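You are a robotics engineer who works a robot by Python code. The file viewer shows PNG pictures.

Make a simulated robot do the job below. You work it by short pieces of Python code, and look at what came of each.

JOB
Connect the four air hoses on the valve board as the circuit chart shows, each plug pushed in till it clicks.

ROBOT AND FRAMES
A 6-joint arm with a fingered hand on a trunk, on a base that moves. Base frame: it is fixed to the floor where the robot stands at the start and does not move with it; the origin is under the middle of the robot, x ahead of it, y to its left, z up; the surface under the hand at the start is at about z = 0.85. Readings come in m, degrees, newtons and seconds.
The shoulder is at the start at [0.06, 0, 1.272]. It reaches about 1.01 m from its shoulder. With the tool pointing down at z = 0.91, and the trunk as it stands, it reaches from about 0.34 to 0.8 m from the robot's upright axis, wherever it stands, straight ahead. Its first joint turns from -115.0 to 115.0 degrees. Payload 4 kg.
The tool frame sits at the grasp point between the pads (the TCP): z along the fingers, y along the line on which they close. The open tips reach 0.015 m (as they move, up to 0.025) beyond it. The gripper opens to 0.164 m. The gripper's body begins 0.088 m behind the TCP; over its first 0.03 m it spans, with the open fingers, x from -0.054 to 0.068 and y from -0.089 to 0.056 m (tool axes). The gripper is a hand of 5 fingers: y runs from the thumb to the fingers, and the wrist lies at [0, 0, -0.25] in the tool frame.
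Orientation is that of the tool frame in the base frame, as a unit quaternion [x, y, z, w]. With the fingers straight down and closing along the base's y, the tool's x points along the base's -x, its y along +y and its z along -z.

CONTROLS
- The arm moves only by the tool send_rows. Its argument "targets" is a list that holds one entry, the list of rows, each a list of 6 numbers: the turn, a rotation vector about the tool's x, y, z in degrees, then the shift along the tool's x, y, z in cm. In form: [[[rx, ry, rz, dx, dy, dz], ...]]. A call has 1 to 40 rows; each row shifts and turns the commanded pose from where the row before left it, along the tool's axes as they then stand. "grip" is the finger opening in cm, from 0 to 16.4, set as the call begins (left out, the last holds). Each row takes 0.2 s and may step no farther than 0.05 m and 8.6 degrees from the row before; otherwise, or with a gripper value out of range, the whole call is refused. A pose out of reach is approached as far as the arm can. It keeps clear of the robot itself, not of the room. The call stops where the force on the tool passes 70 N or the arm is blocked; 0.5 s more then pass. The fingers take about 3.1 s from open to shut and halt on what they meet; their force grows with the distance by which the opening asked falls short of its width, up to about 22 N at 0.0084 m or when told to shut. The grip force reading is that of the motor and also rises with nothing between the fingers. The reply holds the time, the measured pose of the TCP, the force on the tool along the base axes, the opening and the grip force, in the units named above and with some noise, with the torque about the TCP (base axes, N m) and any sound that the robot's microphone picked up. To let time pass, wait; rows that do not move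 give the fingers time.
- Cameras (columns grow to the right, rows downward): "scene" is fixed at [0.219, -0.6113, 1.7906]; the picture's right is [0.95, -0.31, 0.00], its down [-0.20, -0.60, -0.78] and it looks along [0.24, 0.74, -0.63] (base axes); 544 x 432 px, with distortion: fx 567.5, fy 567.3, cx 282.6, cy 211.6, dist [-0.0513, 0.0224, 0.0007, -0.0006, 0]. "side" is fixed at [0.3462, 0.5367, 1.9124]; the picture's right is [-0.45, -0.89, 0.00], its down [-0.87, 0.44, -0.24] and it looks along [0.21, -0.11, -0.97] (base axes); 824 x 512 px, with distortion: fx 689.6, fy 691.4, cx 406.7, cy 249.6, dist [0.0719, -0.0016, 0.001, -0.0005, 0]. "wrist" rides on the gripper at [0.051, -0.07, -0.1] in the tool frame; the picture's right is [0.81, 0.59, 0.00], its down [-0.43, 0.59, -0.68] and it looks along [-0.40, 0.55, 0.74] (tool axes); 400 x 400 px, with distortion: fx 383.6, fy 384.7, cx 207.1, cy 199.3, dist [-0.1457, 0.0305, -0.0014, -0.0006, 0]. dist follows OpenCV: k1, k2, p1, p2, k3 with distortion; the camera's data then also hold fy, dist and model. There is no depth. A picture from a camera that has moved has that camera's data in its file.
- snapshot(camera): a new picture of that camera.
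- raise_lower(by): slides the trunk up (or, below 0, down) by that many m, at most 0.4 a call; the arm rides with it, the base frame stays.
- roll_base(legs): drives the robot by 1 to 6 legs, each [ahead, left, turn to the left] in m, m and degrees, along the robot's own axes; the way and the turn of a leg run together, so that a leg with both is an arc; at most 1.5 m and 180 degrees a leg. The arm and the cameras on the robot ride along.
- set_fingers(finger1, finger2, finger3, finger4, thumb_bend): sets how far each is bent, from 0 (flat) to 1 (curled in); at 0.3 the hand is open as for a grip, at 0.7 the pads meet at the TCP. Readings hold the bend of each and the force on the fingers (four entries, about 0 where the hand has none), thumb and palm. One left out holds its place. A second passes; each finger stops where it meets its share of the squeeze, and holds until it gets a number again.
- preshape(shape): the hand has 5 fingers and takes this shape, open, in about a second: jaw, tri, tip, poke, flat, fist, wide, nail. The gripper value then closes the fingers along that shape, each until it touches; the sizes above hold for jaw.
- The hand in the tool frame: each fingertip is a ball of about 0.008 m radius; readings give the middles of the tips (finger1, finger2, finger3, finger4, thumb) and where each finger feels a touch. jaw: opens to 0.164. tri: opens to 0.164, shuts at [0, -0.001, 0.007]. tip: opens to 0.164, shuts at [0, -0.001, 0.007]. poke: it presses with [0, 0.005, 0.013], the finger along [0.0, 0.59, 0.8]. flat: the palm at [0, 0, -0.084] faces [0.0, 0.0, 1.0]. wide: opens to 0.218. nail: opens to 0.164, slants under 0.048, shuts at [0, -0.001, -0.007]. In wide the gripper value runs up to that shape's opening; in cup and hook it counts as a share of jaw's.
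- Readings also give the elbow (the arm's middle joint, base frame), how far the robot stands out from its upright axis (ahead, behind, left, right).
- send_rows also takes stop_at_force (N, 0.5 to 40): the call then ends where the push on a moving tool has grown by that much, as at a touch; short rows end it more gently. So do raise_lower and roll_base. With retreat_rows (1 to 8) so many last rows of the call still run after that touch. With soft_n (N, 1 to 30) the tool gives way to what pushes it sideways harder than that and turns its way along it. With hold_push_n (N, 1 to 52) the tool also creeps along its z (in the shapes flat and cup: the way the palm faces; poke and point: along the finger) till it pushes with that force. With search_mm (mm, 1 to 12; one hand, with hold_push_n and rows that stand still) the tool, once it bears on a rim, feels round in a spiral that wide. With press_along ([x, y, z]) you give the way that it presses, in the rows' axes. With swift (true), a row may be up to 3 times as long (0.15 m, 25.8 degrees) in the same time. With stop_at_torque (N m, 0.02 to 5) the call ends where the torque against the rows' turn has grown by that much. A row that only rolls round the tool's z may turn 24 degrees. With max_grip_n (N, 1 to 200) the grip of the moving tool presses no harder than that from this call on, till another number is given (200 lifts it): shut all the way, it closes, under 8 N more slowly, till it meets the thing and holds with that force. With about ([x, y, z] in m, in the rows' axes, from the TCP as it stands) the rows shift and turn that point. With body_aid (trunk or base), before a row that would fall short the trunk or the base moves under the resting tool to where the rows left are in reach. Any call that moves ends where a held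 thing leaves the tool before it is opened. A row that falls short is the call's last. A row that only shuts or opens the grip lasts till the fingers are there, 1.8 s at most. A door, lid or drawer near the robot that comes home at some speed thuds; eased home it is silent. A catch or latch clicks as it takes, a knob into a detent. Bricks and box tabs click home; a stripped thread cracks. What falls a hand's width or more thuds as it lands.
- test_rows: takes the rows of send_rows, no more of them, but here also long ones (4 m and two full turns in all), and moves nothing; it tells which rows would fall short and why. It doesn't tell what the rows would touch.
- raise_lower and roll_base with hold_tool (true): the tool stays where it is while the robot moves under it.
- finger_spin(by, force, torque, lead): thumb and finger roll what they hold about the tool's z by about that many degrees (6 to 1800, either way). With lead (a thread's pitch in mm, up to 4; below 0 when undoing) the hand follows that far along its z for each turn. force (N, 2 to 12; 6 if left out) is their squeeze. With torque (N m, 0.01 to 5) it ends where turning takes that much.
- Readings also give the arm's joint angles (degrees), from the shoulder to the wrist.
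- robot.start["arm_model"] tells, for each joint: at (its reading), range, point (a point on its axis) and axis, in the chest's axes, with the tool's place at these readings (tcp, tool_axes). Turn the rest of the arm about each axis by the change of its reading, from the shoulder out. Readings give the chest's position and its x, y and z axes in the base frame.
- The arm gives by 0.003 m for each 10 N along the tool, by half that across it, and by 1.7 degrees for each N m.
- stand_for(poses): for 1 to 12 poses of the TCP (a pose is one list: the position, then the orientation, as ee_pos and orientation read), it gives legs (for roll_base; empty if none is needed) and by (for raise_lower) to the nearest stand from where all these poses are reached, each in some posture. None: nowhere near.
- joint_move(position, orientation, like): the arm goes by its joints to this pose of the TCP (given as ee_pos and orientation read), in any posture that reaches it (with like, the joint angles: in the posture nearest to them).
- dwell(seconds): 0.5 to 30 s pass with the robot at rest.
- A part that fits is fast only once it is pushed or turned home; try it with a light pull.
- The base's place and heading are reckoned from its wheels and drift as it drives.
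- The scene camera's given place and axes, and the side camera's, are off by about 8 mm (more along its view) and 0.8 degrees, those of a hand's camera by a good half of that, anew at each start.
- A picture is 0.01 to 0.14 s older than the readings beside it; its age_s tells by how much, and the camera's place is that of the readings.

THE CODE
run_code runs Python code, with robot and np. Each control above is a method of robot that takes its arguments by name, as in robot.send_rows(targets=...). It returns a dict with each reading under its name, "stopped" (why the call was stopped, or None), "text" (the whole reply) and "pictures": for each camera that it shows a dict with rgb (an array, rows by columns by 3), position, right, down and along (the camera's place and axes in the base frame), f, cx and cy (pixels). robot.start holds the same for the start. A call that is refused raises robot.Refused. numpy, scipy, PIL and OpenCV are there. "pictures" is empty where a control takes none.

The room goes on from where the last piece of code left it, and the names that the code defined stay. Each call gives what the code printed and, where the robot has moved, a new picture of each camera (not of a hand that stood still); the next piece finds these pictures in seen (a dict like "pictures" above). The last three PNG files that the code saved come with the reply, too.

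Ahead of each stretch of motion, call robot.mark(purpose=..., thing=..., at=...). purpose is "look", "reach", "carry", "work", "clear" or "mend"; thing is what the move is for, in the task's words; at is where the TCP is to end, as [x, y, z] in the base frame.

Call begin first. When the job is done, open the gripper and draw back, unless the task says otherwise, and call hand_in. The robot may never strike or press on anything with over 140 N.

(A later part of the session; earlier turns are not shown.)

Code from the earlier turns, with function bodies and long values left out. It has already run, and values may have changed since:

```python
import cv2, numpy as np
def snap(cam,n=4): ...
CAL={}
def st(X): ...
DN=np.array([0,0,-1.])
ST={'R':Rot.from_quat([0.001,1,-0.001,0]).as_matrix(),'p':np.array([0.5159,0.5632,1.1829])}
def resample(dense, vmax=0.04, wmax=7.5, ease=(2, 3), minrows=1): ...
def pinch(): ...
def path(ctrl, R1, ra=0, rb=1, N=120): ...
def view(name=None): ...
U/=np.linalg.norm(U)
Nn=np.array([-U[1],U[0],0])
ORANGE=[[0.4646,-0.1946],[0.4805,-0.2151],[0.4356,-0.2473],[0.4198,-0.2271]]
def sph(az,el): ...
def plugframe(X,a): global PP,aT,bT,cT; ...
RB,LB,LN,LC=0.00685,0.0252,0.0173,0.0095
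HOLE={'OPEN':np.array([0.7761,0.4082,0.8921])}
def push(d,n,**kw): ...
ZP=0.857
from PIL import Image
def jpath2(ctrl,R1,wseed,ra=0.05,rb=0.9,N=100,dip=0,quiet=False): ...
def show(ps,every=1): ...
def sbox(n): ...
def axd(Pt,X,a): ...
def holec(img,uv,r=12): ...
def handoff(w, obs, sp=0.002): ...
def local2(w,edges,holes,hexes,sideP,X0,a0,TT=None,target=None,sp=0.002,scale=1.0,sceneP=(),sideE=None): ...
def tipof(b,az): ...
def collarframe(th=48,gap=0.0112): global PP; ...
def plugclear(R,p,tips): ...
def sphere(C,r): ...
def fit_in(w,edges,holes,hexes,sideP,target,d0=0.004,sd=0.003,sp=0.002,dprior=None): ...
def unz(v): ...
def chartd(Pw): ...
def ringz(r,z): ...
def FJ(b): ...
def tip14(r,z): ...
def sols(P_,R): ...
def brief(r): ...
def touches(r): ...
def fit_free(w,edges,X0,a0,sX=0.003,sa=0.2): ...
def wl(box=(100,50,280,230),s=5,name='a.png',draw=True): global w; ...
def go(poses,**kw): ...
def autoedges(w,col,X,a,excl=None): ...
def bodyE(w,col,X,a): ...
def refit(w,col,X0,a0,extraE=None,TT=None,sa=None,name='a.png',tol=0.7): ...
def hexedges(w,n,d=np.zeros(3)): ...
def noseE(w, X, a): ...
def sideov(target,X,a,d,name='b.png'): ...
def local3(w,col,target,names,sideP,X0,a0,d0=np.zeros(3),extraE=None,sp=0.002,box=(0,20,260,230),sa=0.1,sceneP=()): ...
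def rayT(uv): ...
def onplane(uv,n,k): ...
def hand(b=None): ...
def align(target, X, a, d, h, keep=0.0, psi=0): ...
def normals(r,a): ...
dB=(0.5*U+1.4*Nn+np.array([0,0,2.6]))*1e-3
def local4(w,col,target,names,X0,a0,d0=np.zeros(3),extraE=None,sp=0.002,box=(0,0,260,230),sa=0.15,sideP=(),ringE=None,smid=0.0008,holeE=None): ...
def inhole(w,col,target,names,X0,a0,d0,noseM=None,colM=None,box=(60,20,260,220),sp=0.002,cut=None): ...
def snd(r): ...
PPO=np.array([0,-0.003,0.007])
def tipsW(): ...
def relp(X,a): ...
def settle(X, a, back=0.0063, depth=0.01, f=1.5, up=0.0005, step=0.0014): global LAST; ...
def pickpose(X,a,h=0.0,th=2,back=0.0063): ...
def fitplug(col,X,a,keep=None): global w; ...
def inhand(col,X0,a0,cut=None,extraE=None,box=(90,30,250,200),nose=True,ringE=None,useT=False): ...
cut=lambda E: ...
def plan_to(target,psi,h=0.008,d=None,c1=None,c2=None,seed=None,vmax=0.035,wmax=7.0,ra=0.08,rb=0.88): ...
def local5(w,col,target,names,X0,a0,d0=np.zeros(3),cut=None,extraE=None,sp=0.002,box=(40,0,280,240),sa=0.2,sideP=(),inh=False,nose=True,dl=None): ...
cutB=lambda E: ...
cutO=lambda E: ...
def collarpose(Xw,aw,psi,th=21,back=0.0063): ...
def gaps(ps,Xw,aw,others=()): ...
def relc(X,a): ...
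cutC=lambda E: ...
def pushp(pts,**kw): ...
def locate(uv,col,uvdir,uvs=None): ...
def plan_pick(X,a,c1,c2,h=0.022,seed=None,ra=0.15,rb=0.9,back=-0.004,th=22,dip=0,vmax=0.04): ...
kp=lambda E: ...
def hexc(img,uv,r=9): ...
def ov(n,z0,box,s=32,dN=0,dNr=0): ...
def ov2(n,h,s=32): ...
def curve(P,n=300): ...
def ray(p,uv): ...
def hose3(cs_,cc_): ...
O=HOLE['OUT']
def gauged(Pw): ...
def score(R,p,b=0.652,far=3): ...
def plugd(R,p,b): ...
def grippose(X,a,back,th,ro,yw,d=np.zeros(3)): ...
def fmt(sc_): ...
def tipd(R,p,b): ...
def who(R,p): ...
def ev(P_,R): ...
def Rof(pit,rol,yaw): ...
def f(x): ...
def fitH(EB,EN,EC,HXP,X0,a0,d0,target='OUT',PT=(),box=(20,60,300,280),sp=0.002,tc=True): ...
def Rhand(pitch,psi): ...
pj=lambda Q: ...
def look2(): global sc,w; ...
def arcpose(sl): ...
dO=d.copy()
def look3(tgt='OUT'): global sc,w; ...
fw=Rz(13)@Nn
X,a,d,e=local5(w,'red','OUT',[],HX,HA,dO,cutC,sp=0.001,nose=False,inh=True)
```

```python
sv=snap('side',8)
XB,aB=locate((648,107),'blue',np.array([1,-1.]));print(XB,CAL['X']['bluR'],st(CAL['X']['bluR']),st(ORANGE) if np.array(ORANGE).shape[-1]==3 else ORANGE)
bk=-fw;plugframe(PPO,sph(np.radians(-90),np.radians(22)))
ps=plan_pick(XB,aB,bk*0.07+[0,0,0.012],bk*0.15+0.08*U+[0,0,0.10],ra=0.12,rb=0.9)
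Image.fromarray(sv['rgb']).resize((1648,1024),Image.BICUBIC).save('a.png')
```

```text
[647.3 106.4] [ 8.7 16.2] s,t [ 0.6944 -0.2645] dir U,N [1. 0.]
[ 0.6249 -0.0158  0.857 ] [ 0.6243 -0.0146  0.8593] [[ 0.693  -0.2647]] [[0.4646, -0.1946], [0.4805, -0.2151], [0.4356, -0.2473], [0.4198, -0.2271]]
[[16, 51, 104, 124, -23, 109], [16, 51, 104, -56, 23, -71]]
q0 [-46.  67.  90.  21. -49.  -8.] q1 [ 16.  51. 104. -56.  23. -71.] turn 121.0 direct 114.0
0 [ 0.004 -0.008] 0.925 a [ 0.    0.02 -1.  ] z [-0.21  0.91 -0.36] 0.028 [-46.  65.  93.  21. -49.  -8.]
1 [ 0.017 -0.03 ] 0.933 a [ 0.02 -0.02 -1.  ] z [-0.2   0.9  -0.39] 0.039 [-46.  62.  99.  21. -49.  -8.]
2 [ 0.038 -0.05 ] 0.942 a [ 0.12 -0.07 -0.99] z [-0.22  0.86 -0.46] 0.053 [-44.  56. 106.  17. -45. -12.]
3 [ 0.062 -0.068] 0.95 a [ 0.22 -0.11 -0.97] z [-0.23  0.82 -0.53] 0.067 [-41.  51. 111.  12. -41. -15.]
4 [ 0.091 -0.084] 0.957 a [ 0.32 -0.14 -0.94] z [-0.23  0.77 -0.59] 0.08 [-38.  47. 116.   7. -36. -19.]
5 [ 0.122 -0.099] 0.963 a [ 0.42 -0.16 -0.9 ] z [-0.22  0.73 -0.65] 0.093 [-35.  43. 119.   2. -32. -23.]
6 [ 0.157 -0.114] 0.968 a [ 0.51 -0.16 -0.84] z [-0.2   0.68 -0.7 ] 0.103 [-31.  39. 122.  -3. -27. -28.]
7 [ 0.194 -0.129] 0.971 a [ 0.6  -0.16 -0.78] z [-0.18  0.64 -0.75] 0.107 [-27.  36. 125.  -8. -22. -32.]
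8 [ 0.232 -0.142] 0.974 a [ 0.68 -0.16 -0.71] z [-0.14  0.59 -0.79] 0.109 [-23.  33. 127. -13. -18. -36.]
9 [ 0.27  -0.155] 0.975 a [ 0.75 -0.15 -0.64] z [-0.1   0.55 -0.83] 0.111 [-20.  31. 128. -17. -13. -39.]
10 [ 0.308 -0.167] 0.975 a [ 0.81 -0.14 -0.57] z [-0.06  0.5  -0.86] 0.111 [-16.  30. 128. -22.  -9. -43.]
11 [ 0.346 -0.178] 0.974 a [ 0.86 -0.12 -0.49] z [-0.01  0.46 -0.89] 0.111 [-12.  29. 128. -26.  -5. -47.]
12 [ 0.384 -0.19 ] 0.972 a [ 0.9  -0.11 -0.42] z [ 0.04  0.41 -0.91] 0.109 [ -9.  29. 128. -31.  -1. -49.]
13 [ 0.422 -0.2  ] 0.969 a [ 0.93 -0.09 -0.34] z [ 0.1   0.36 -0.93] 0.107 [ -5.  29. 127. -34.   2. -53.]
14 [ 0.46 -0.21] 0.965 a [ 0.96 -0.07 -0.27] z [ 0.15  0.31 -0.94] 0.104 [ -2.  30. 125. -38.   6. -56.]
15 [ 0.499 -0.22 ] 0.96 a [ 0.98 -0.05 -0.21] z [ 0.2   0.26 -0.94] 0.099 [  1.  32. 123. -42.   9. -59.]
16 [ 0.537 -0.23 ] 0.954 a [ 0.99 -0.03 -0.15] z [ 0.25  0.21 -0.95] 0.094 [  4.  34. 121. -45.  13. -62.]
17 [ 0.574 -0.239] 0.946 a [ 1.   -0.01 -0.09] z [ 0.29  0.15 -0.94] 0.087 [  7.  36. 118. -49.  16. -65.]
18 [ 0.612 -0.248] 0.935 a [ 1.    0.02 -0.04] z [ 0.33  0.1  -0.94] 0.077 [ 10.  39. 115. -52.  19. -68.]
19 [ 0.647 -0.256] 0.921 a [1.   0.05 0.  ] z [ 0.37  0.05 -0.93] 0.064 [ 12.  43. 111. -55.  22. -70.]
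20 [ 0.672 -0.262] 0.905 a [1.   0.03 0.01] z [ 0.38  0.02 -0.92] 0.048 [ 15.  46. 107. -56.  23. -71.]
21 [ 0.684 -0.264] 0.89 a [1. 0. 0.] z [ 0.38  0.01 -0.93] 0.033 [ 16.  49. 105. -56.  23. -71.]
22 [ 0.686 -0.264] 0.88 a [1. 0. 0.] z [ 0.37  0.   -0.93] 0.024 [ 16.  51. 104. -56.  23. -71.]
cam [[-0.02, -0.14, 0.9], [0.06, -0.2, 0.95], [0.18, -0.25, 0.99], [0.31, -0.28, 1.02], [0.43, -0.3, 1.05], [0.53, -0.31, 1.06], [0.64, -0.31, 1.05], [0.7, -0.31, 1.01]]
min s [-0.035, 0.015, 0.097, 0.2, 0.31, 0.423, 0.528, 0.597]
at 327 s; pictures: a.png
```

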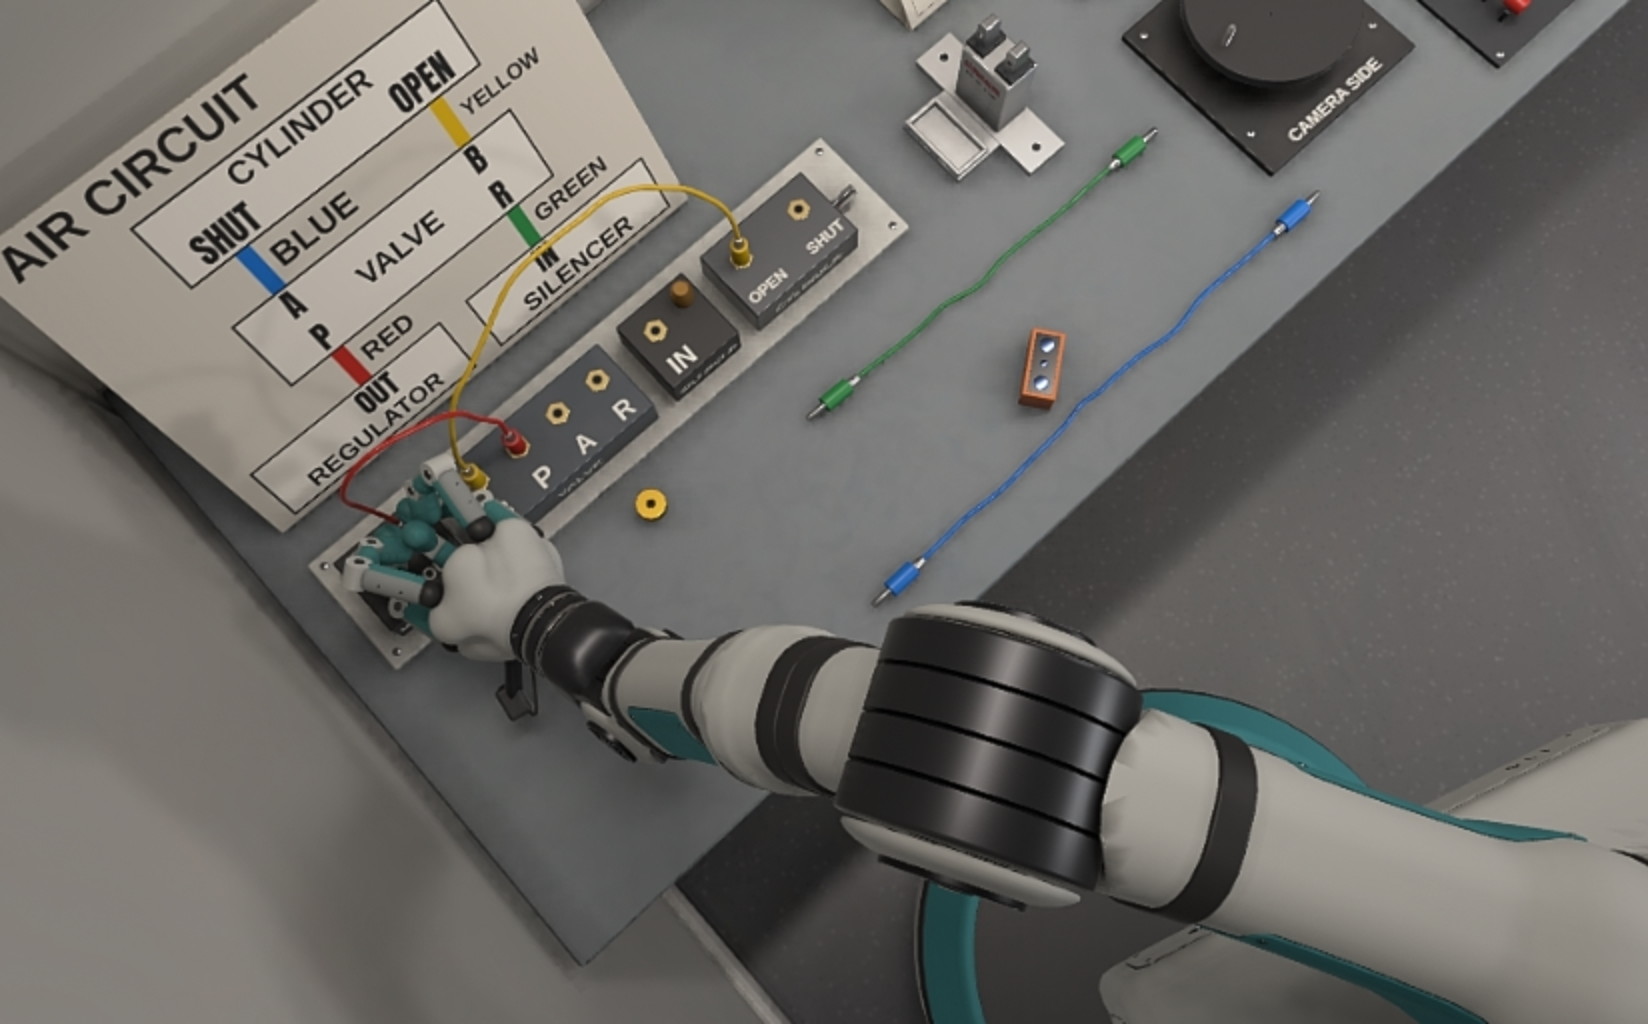

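```python
ps=plan_pick(XB,aB,-0.085*Nn+[0,0,0.012],-0.17*Nn+0.08*U+[0,0,0.10],ra=0.12,rb=0.9)
Xr=O+dO+[0,0,LB/2];gaps(ps[:4],Xr,DN,['B','P']);print([fmt(score(R_,p_-dO,0.645,7)) for R_,p_ in ps[:3]])
robot.mark(purpose='clear',thing='red plug in OUT',at=ps[2][1].tolist())
r=robot.set_fingers(finger1=0.645,finger4=0.645);LAST=r
robot.mark(purpose='reach',thing='right blue plug',at=ps[-1][1].tolist())
r=go(ps,max_grip_n=9)
XB,aB=fitplug('blue',XB,aB)
```

```text
[[16, 51, 104, 124, -23, 109], [16, 51, 104, -56, 23, -71]]
q0 [-46.  67.  90.  21. -49.  -8.] q1 [ 16.  51. 104. -56.  23. -71.] turn 121.0 direct 114.0
0 [ 0.    -0.009] 0.925 a [ 0.    0.02 -1.  ] z [-0.21  0.91 -0.36] 0.027 [-46.  66.  93.  21. -49.  -8.]
1 [ 0.007 -0.033] 0.932 a [ 0.02 -0.01 -1.  ] z [-0.22  0.89 -0.39] 0.037 [-47.  62.  99.  21. -49.  -8.]
2 [ 0.023 -0.057] 0.941 a [ 0.1  -0.06 -0.99] z [-0.23  0.86 -0.46] 0.051 [-46.  57. 106.  18. -46. -11.]
3 [ 0.043 -0.076] 0.949 a [ 0.2  -0.1  -0.97] z [-0.25  0.82 -0.52] 0.064 [-44.  52. 111.  13. -42. -15.]
4 [ 0.068 -0.092] 0.955 a [ 0.3  -0.13 -0.95] z [-0.25  0.77 -0.58] 0.077 [-41.  47. 116.   9. -37. -18.]
5 [ 0.096 -0.108] 0.961 a [ 0.39 -0.15 -0.91] z [-0.25  0.73 -0.64] 0.09 [-38.  43. 119.   4. -33. -22.]
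6 [ 0.128 -0.123] 0.966 a [ 0.49 -0.15 -0.86] z [-0.23  0.68 -0.69] 0.102 [-34.  40. 123.  -1. -28. -26.]
7 [ 0.164 -0.138] 0.97 a [ 0.58 -0.15 -0.8 ] z [-0.21  0.64 -0.74] 0.106 [-31.  36. 125.  -6. -24. -30.]
8 [ 0.2   -0.151] 0.973 a [ 0.66 -0.15 -0.74] z [-0.17  0.59 -0.79] 0.109 [-27.  33. 127. -11. -19. -34.]
9 [ 0.238 -0.163] 0.974 a [ 0.73 -0.14 -0.67] z [-0.14  0.55 -0.82] 0.111 [-23.  31. 129. -15. -15. -38.]
10 [ 0.275 -0.174] 0.975 a [ 0.79 -0.12 -0.6 ] z [-0.09  0.51 -0.85] 0.111 [-19.  30. 130. -20. -11. -42.]
11 [ 0.312 -0.185] 0.975 a [ 0.84 -0.11 -0.53] z [-0.04  0.47 -0.88] 0.111 [-16.  29. 130. -24.  -7. -45.]
12 [ 0.35  -0.195] 0.973 a [ 0.88 -0.1  -0.46] z [ 0.01  0.43 -0.9 ] 0.11 [-12.  28. 130. -28.  -3. -48.]
13 [ 0.388 -0.204] 0.971 a [ 0.92 -0.08 -0.39] z [ 0.06  0.38 -0.92] 0.108 [ -8.  28. 129. -34.   0. -50.]
14 [ 0.426 -0.213] 0.968 a [ 0.95 -0.07 -0.32] z [ 0.11  0.34 -0.94] 0.106 [ -5.  29. 128. -35.   4. -55.]
15 [ 0.463 -0.222] 0.964 a [ 0.97 -0.05 -0.25] z [ 0.16  0.29 -0.94] 0.103 [ -2.  30. 126. -39.   7. -57.]
16 [ 0.501 -0.23 ] 0.959 a [ 0.98 -0.04 -0.19] z [ 0.2   0.24 -0.95] 0.098 [  2.  31. 124. -43.  10. -60.]
17 [ 0.538 -0.237] 0.952 a [ 0.99 -0.02 -0.14] z [ 0.25  0.19 -0.95] 0.093 [  5.  34. 121. -46.  14. -63.]
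18 [ 0.576 -0.245] 0.944 a [ 1.    0.   -0.08] z [ 0.3   0.14 -0.95] 0.085 [  7.  36. 118. -49.  17. -66.]
19 [ 0.612 -0.252] 0.933 a [ 1.    0.03 -0.04] z [ 0.34  0.09 -0.94] 0.076 [ 10.  39. 115. -52.  19. -68.]
20 [ 0.648 -0.258] 0.919 a [1.   0.05 0.  ] z [ 0.37  0.04 -0.93] 0.063 [ 13.  43. 111. -55.  22. -70.]
21 [ 0.672 -0.262] 0.904 a [1.   0.02 0.01] z [ 0.38  0.02 -0.92] 0.048 [ 15.  46. 107. -56.  23. -71.]
22 [ 0.684 -0.264] 0.889 a [1. 0. 0.] z [ 0.38  0.01 -0.93] 0.033 [ 16.  49. 105. -56.  23. -71.]
23 [ 0.686 -0.264] 0.88 a [1. 0. 0.] z [ 0.37  0.   -0.93] 0.024 [ 16.  51. 104. -56.  23. -71.]
cam [[-0.02, -0.14, 0.9], [0.05, -0.21, 0.94], [0.16, -0.26, 0.98], [0.28, -0.28, 1.02], [0.4, -0.3, 1.04], [0.5, -0.31, 1.06], [0.6, -0.31, 1.06], [0.69, -0.31, 1.03]]
min s [-0.038, -0.002, 0.07, 0.17, 0.278, 0.389, 0.495, 0.584]
[np.float64(10.3), np.float64(8.1), ('B', 12.5), ('P', 41.9)]
[np.float64(32.6), np.float64(31.3), ('B', 27.2), ('P', 53.2)]
[np.float64(59.5), np.float64(60.2), ('B', 43.7), ('P', 60.0)]
[np.float64(84.9), np.float64(86.9), ('B', 59.4), ('P', 69.2)]
[{'g': 12.2, 'blk': 19.0, 'hose': 38.3, 'wall': 73.6, 'chart': 101.2}, {'g': 32.9, 'blk': 26.4, 'hose': 55.4, 'wall': 80.7, 'chart': 125.4}, {'g': 62.7, 'blk': 39.8, 'hose': 64.6, 'wall': 93.7, 'chart': 150.4}]
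{'t': 334.6, 'ee_pos': [0.6225, -0.0031, 0.8835], 'ft_force': [0.2, 0.1, 0.1], 'ft_torque': [-0.02, 0.0, 0.02], 'grasp_force': 0.2, 'finger forces': [0.1, 0.1, 0.0, 0.0, 0.0, 0.1], 'joint angles': [16.0, 50.6, 0.0, 104.1, -55.6, 22.4, -71.0]}
  bend [0.64, 0.76, 0.75, 0.64, 1.0] tips [0.0192, -0.0049, 0.007] [-0.019, -0.0061, 0.0061] []
read-cmd mm [ 1.6 -0.7 -1.9] deg [ 0.2   0.17 -0.03]
fit [ 0.6208 -0.0169  0.857 ] head -73.0 res 0.3 97
fit [ 0.6201 -0.0172  0.859 ] head -72.9 res 0.19 122
fit [ 0.6193 -0.0175  0.8615] head -72.6 res 0.39 122
f1 behind ledge -5.5 side -13.3 z 30.7
f4 behind ledge -6.9 side 24.9 z 32.0
PP behind ledge -4.0 side 5.9 z 30.0
plug z 0.8615
at 335 s; pictures: scene, wrist, side, a.png
```

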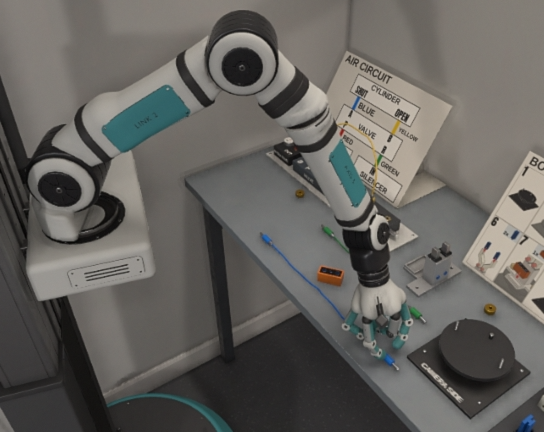

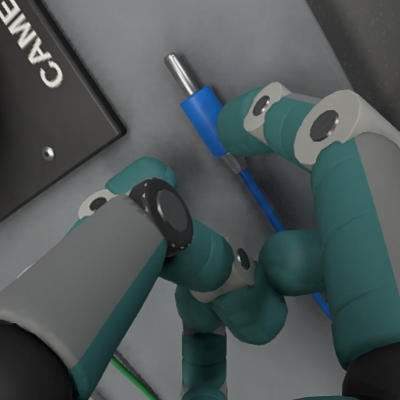

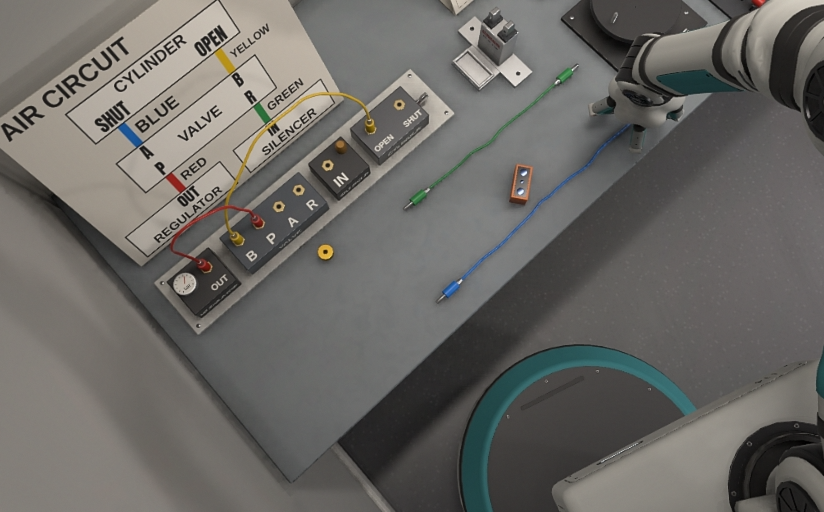

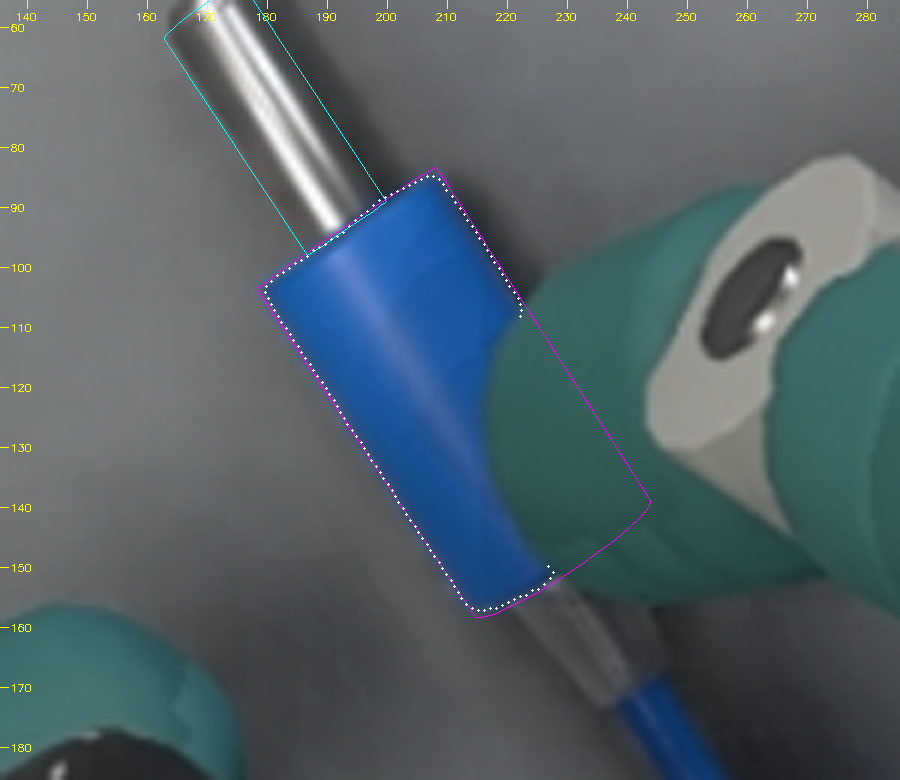

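```python
def descend(X,a,h,th=22,back=-0.004):
    P1,R1=pickpose(X.copy(),a,h+(X[2]-ZP),th=th,back=back)
    return resample(path([np.r_[P1[:2],0.5*(pinch()[2]+P1[2])+0.003],P1],R1,ra=0,rb=0.6),vmax=0.007,wmax=4,ease=(1,2))
ps=descend(XB,aB,0.0055)
robot.mark(purpose='reach',thing='right blue plug',at=ps[-1][1].tolist())
r=go(ps);XB,aB=fitplug('blue',XB,aB)
```

```text
{'t': 335.9, 'ee_pos': [0.6153, -0.0043, 0.8718], 'ft_force': [0.1, 0.7, 0.4], 'ft_torque': [0.02, -0.03, -0.02], 'grasp_force': 0.0, 'finger forces': [0.0, 0.0, 0.0, 0.0, 0.1, 0.0], 'joint angles': [16.4, 51.7, 0.0, 104.8, -59.6, 21.0, -68.1]}
  bend [0.64, 0.76, 0.75, 0.64, 1.0] tips [0.0192, -0.0049, 0.007] [-0.019, -0.0061, 0.0061] []
read-cmd mm [ 0.1 -0.2 -1.6] deg [0.18 0.14 0.04]
fit [ 0.6212 -0.0175  0.857 ] head -73.4 res 0.35 179
fit [ 0.6206 -0.0178  0.8588] head -73.5 res 0.2 179
fit [ 0.6198 -0.0183  0.8613] head -73.7 res 0.5 179
f1 behind ledge -5.2 side -19.5 z 18.7
f4 behind ledge -5.3 side 18.7 z 20.0
PP behind ledge -3.1 side -0.4 z 18.0
plug z 0.8613
at 336 s; pictures: scene, wrist, side, a.png
```

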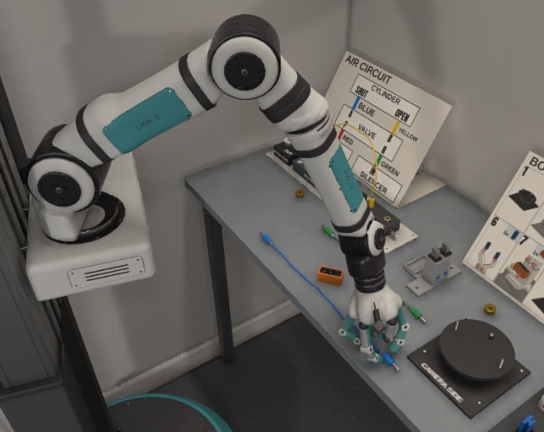

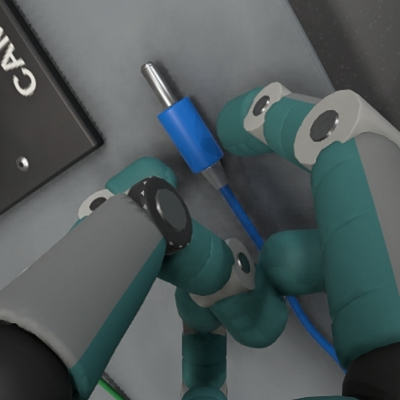

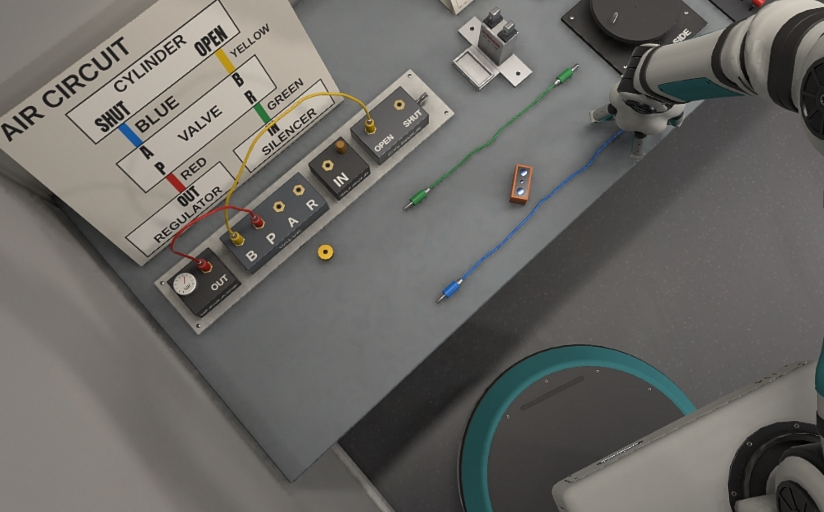

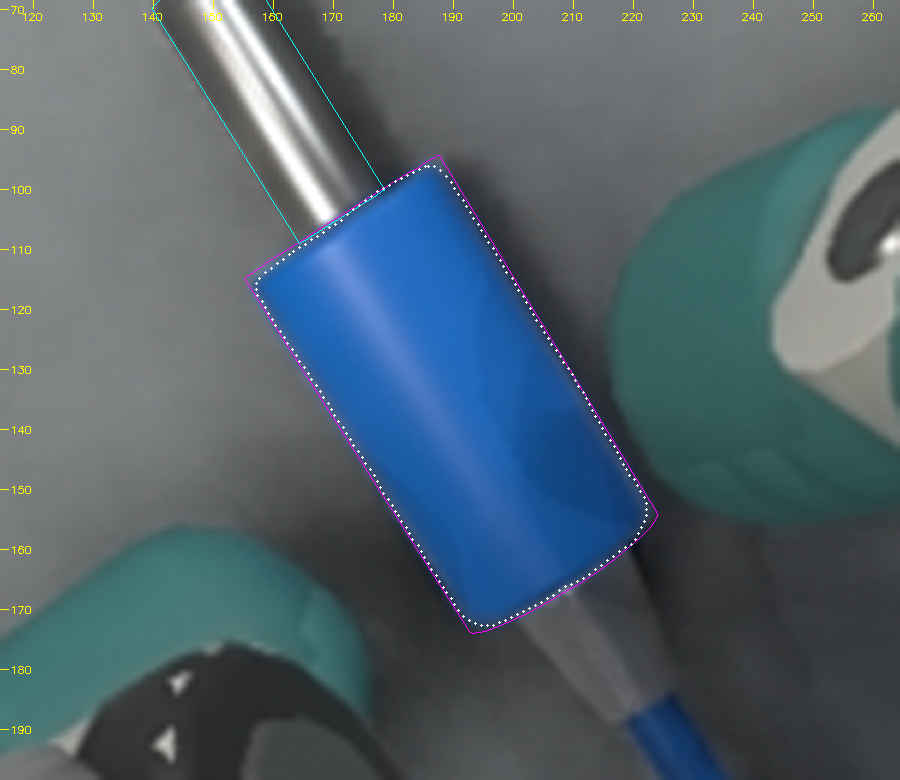

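```python
cB=np.cross([0,0,1],aB);dW=np.array([0,0,-0.0041])+0.0004*cB+0.0008*aB
r=go([(ST['R'],ST['p']+dW*k) for k in (0.45,0.8,1)])
r=robot.set_fingers(finger1=0.72,finger4=0.72);LAST=r;brief(r)
HX=ST['R'].T@(XB-ST['p']);HA=ST['R'].T@aB;normals(r,HA);COL='blue'
wl(box=(100,30,280,230),s=5)
```

```text
{'t': 337.0, 'ee_pos': [0.6155, -0.0033, 0.8668], 'ft_force': [0.4, -0.9, 0.2], 'ft_torque': [0.0, -0.02, -0.01], 'grasp_force': 0.2, 'finger forces': [0.1, 0.0, 0.0, 0.0, 0.0, 0.0], 'joint angles': [16.4, 52.2, 0.0, 104.4, -60.1, 20.9, -67.5]}
  bend [0.64, 0.76, 0.75, 0.64, 1.0] tips [0.0192, -0.0049, 0.007] [-0.019, -0.0061, 0.0061] []
read-cmd mm [-0.3  1.5 -2.5] deg [0.16 0.25 0.01]
{'t': 338.3, 'ee_pos': [0.6157, -0.0033, 0.8672], 'ft_force': [-0.5, -0.9, 1.3], 'mean force': [0.08, -0.03, 0.01], 'ft_torque': [-0.01, -0.02, 0.03], 'grasp_force': 1.4, 'finger forces': [1.0, 0.0, 0.0, 1.3, 0.1, 0.0], 'joint angles': [16.4, 52.2, 0.0, 104.4, -60.1, 20.9, -67.5]}
  bend [0.67, 0.76, 0.75, 0.67, 1.0] tips [0.0124, -0.0042, 0.0069] [-0.0128, -0.0042, 0.0067] [('touch', [[0.0067, -0.0022, 0.0095], None, None, [-0.0073, -0.0034, 0.0096], None])]
  f1 force 1.0 touch-tip (a,b,c) mm [-1.   3.2  5.7]
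  f4 force 1.3 touch-tip (a,b,c) mm [ 0.5  2.9 -5.5]
at 338 s; pictures: scene, wrist, side, a.png
```

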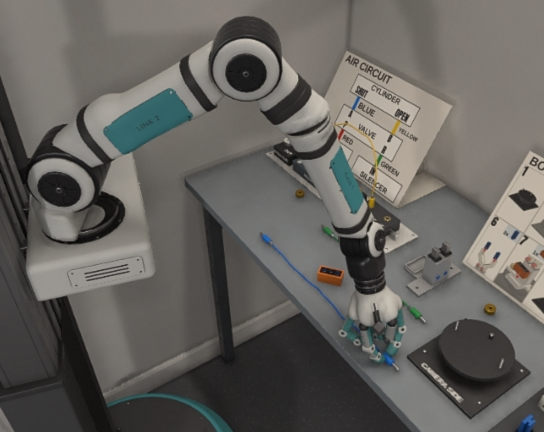

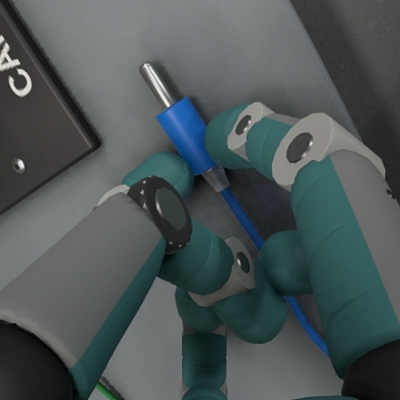

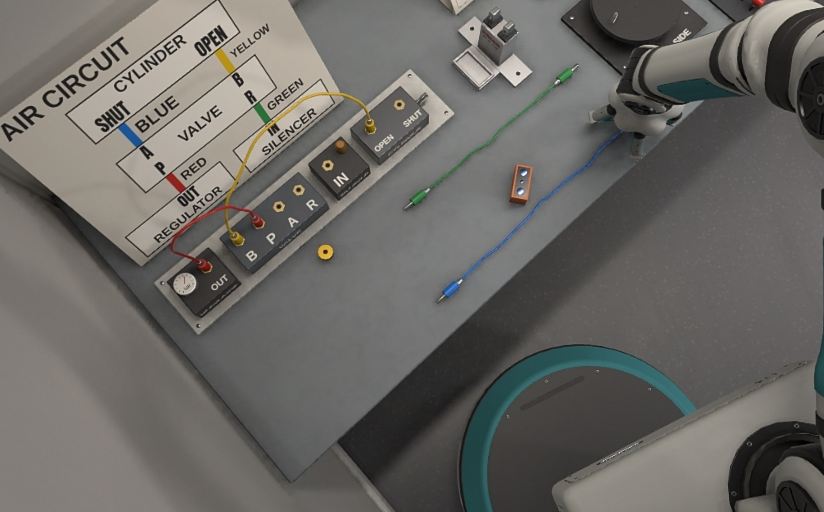

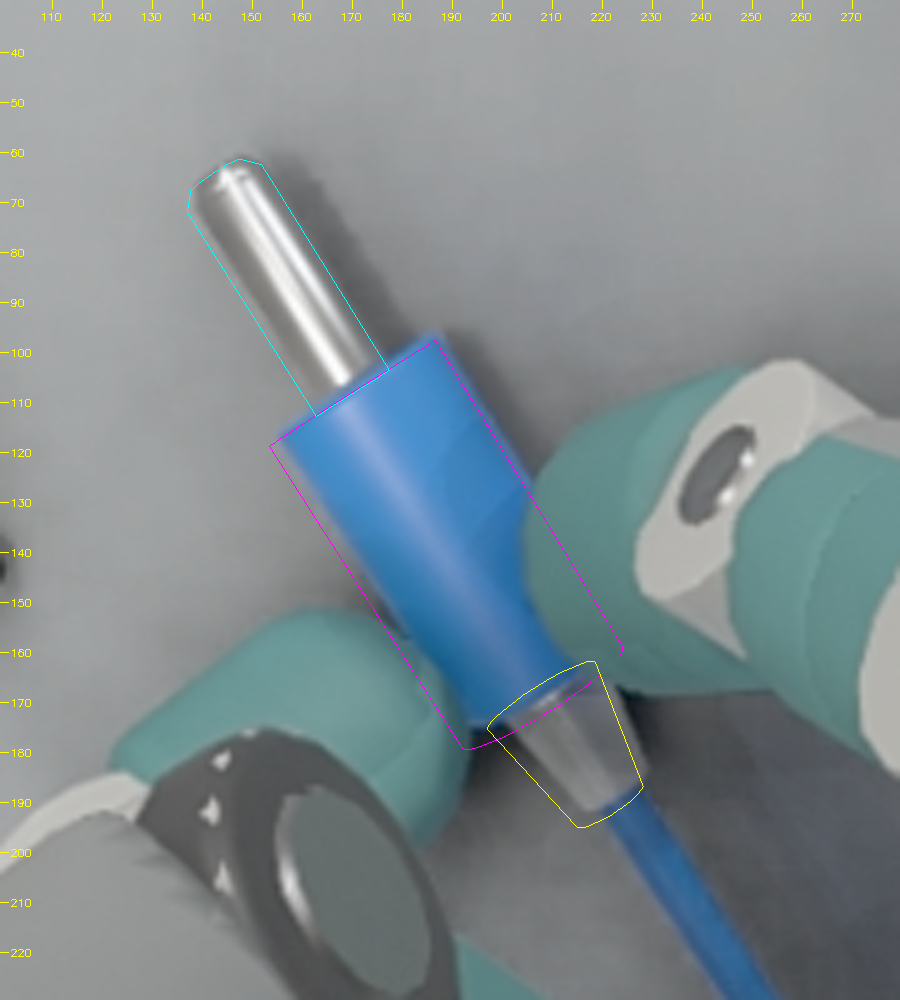

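```python
w=view();X,a=inhand('blue',HX,HA,cutB,nose=False,useT=True)
robot.mark(purpose='mend',thing='right blue plug',at=(ST['p']+[0,0,-0.0038]).tolist())
r=robot.set_fingers(finger1=0.65,finger4=0.65);LAST=r
r=go([(ST['R'],ST['p']+np.array([0,0,-0.0038])*k) for k in (0.5,0.85,1)])
r=robot.set_fingers(finger1=0.72,finger4=0.72);LAST=r;brief(r);normals(r,HA)
w=view();X,a=inhand('blue',X-ST['R'].T@np.array([0,0,-0.0038]),HA,cutB,nose=False,useT=False)
```

```text
X [ 0.0008 -0.0105  0.0134] az/el [-89.3  22.3] bias [0.5 0.3] res 0.38 tips behind ledge -4.3, axis outside 3.7
{'t': 340.7, 'ee_pos': [0.6164, -0.002, 0.8645], 'ft_force': [-0.1, 0.1, -1.0], 'ft_torque': [0.01, 0.0, 0.03], 'grasp_force': 0.1, 'finger forces': [0.0, 0.0, 0.1, 0.0, 0.1, 0.1], 'joint angles': [16.4, 52.7, 0.0, 104.2, -60.9, 20.8, -66.7]}
  bend [0.65, 0.76, 0.75, 0.65, 1.0] tips [0.0172, -0.0046, 0.0064] [-0.0171, -0.0047, 0.0063] []
read-cmd mm [ 0.6  2.8 -1. ] deg [0.18 0.14 0.04]
{'t': 342.0, 'ee_pos': [0.6164, -0.0029, 0.8655], 'ft_force': [-0.7, 0.9, 5.7], 'mean force': [0.05, 0.07, 1.5], 'ft_torque': [-0.05, 0.03, -0.03], 'grasp_force': 3.8, 'finger forces': [3.9, 0.0, 0.1, 3.7, 0.1, 0.0], 'joint angles': [16.3, 52.6, 0.0, 104.3, -60.8, 20.8, -66.8]}
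  bend [0.66, 0.76, 0.75, 0.67, 1.0] tips [0.0128, -0.0033, 0.0087] [-0.0128, -0.004, 0.0073] [('touch', [[0.0106, -0.0018, 0.013], None, None, [-0.0101, -0.0024, 0.0131], None])]
  f1 force 3.9 touch-tip (a,b,c) mm [0.2 4.6 2.2]
  f4 force 3.7 touch-tip (a,b,c) mm [ 0.7  6.  -2.7]
X [ 0.0009 -0.0112  0.0128] az/el [-90.1  23.4] bias [0.27 0.3 ] res 0.39 tips behind ledge -3.8, axis outside 1.4
at 342 s; pictures: scene, wrist, side, a.png
```

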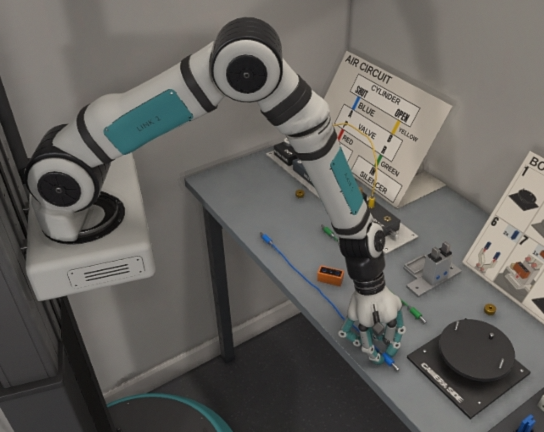

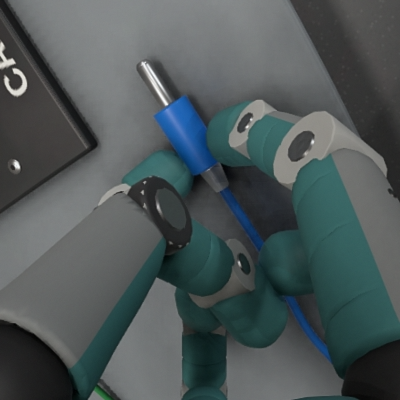

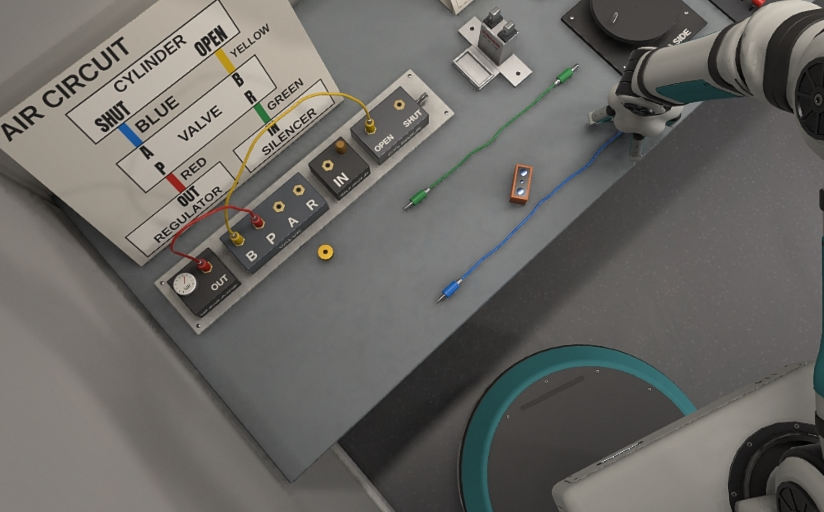

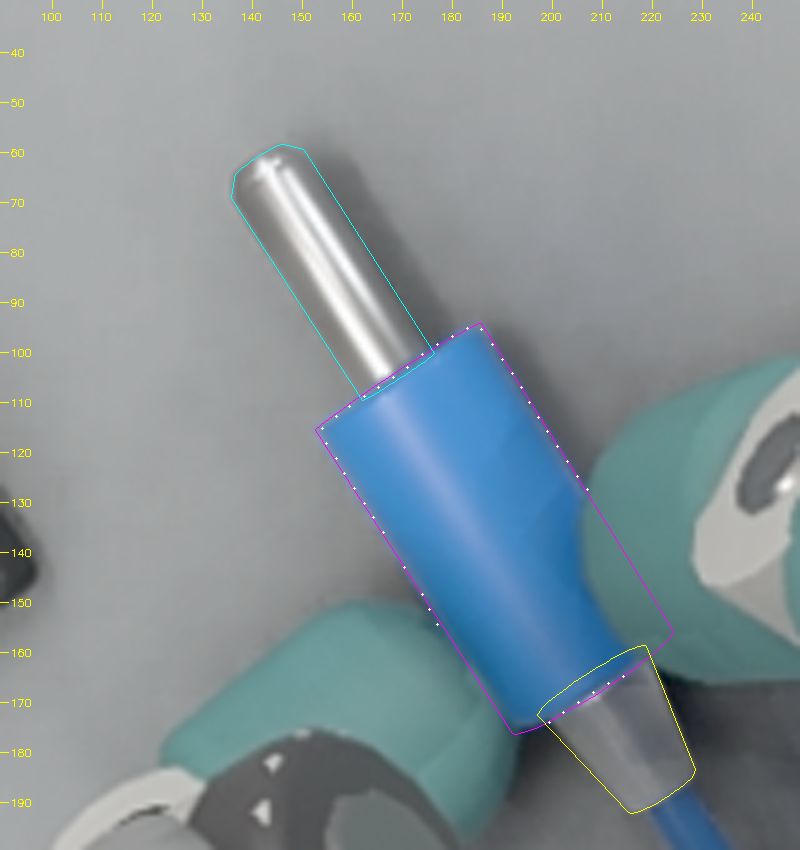

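```python
HX,HA=X,a
robot.mark(purpose='carry',thing='right blue plug',at=(ST['p']+[0,0,0.024]).tolist())
p0=ST['p'].copy();R0=ST['R'].copy()
r=go([(R0,p0+np.array([0,0,z])-u*U) for z,u in [(0.001,0),(0.003,0),(0.007,0),(0.013,0.001),(0.020,0.002),(0.024,0.003)]]);normals(r,HA)
w=view();X,a=inhand('blue',HX,HA,cutB,nose=False,useT=True)
```

```text
{'t': 343.6, 'ee_pos': [0.6148, -0.0015, 0.8883], 'ft_force': [0.4, 0.2, -0.3], 'ft_torque': [-0.01, 0.0, -0.01], 'grasp_force': 1.5, 'finger forces': [1.1, 0.1, 0.0, 1.1, 0.0, 0.0], 'joint angles': [16.1, 49.2, 0.0, 106.1, -57.2, 21.7, -70.4]}
  bend [0.67, 0.76, 0.75, 0.67, 1.0] tips [0.0128, -0.0033, 0.0087] [-0.0128, -0.004, 0.0073] [('touch', [[0.0053, -0.0038, 0.0105], None, None, [-0.0073, -0.0033, 0.0098], None])]
read-cmd mm [-0.1  0.4 -1.2] deg [0.18 0.14 0.04]
  f1 force 1.1 touch-tip (a,b,c) mm [1.2 1.4 7.5]
  f4 force 1.1 touch-tip (a,b,c) mm [ 0.3  2.6 -5.5]
X [ 0.0002 -0.0109  0.0133] az/el [-92.3  23.3] bias [0.37 0.3 ] res 0.36 tips behind ledge -3.9, axis outside 2.0
at 344 s; pictures: scene, wrist, side, a.png
```

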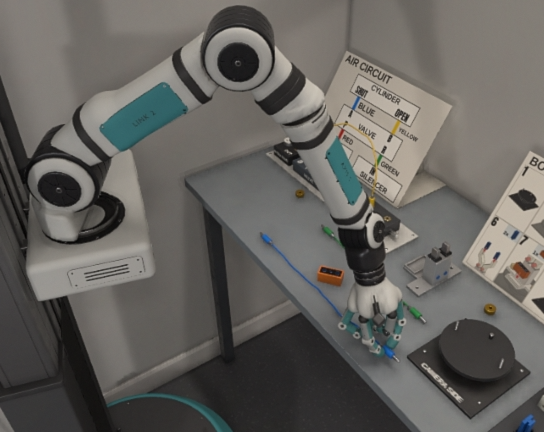

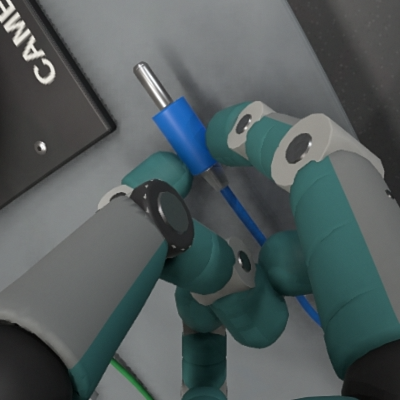

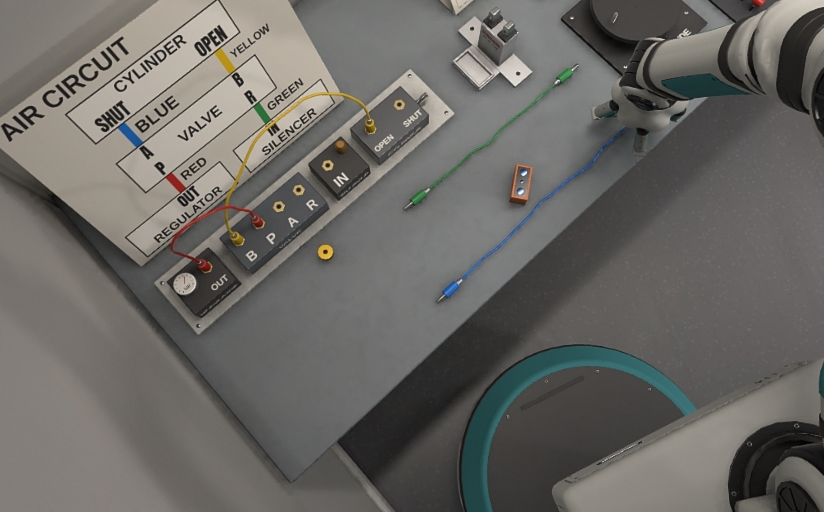

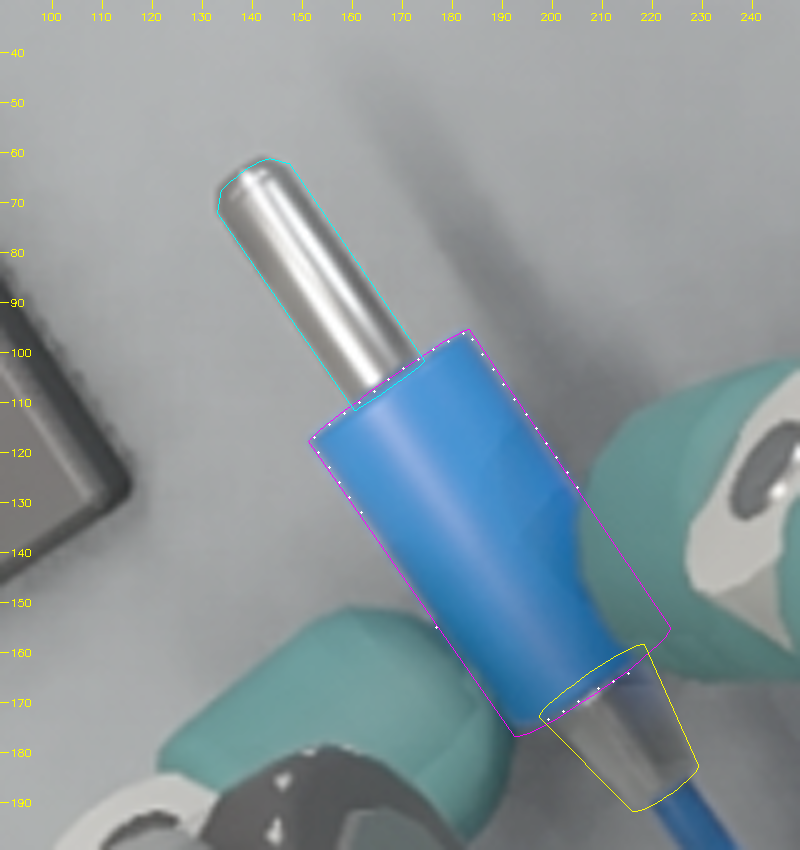

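```python
HX,HA=X,a
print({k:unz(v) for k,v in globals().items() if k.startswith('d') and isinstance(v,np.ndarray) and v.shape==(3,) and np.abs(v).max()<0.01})
plugframe(HX+HA*(LB/2+LN),HA);p=pinch();tg=HOLE['SHUT']+dB+[0,0,0.009]
ps=plan_to('SHUT',8,h=0.009,c1=p-0.07*U+[0,0,0.19],c2=tg+0.04*U-0.09*Nn+[0,0,0.19],ra=0.1,rb=0.85)
L0=CAL['X']['bluL']+0.02*U
print([round(float(np.linalg.norm(p_+R_@(HX-HA*0.02)-L0)),3) for R_,p_ in ps])
```

```text
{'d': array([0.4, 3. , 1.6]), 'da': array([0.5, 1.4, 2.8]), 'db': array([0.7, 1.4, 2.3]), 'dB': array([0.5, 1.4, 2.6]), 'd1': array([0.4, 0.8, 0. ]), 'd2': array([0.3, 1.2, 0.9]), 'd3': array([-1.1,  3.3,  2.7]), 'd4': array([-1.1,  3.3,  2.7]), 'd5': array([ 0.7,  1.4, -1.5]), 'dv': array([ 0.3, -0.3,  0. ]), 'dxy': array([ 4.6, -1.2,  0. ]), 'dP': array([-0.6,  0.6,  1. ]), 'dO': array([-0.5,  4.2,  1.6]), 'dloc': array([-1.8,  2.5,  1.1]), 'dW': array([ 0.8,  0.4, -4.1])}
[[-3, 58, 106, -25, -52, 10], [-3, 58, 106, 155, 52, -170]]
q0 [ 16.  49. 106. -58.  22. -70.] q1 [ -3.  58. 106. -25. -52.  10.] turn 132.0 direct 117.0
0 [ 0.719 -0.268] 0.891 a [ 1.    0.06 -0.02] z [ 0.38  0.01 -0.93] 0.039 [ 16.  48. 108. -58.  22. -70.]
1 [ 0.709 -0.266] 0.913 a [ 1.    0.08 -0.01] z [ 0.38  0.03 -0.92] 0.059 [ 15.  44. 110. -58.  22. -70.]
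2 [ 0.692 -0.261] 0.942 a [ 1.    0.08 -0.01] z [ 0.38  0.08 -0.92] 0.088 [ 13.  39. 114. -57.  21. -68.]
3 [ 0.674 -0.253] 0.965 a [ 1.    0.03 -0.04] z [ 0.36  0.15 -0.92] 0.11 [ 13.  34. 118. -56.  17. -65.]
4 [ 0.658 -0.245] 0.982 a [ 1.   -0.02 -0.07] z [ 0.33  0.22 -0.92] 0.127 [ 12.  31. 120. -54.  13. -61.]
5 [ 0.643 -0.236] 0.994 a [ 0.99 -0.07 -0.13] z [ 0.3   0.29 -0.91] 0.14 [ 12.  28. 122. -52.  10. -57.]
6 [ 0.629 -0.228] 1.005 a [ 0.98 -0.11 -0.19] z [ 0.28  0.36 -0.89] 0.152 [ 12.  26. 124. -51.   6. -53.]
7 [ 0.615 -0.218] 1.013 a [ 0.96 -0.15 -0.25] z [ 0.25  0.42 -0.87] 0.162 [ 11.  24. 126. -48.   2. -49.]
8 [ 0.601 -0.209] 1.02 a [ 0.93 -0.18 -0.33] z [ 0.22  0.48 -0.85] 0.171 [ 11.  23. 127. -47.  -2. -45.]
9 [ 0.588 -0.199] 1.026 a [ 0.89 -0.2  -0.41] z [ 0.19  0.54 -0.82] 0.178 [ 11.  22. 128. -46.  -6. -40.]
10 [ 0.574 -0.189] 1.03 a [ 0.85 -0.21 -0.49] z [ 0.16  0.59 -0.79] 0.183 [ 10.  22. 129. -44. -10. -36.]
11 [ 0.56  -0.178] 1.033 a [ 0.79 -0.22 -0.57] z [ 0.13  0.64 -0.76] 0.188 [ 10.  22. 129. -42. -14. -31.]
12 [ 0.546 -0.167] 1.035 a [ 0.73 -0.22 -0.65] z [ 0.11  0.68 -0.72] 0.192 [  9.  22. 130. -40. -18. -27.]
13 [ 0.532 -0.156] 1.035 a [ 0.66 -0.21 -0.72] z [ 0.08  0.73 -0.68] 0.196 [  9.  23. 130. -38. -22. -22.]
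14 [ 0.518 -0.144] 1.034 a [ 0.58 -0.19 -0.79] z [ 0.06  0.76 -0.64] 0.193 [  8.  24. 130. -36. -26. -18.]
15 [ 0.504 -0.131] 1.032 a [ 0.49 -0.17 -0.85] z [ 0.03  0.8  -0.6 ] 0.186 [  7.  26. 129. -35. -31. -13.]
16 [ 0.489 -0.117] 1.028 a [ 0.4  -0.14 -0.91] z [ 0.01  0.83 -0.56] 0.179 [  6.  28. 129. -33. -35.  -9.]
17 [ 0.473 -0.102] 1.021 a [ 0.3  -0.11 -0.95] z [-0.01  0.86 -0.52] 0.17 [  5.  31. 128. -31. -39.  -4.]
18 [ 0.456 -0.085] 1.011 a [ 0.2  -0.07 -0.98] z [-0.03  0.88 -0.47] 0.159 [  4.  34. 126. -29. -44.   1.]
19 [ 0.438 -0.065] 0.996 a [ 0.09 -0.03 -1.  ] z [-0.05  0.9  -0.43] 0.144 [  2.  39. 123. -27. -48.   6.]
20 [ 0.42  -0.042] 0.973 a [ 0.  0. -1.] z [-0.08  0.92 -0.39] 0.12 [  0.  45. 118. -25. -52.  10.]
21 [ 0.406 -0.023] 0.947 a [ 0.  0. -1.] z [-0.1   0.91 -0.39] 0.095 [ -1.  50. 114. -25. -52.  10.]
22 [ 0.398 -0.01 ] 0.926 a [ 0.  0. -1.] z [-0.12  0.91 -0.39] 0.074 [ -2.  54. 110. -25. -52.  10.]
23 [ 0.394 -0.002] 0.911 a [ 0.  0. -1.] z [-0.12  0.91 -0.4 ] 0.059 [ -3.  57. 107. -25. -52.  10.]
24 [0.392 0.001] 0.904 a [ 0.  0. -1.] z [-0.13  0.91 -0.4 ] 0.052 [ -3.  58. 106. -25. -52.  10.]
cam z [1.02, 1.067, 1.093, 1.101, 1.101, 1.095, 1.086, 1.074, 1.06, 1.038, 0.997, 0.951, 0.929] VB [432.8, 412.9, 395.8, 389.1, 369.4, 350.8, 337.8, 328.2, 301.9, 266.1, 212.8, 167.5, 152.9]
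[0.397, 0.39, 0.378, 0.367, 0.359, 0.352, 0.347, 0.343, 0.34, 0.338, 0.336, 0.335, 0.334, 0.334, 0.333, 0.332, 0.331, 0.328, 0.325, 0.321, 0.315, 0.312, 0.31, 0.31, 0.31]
at 344 s; pictures: none, as the robot has not moved
```

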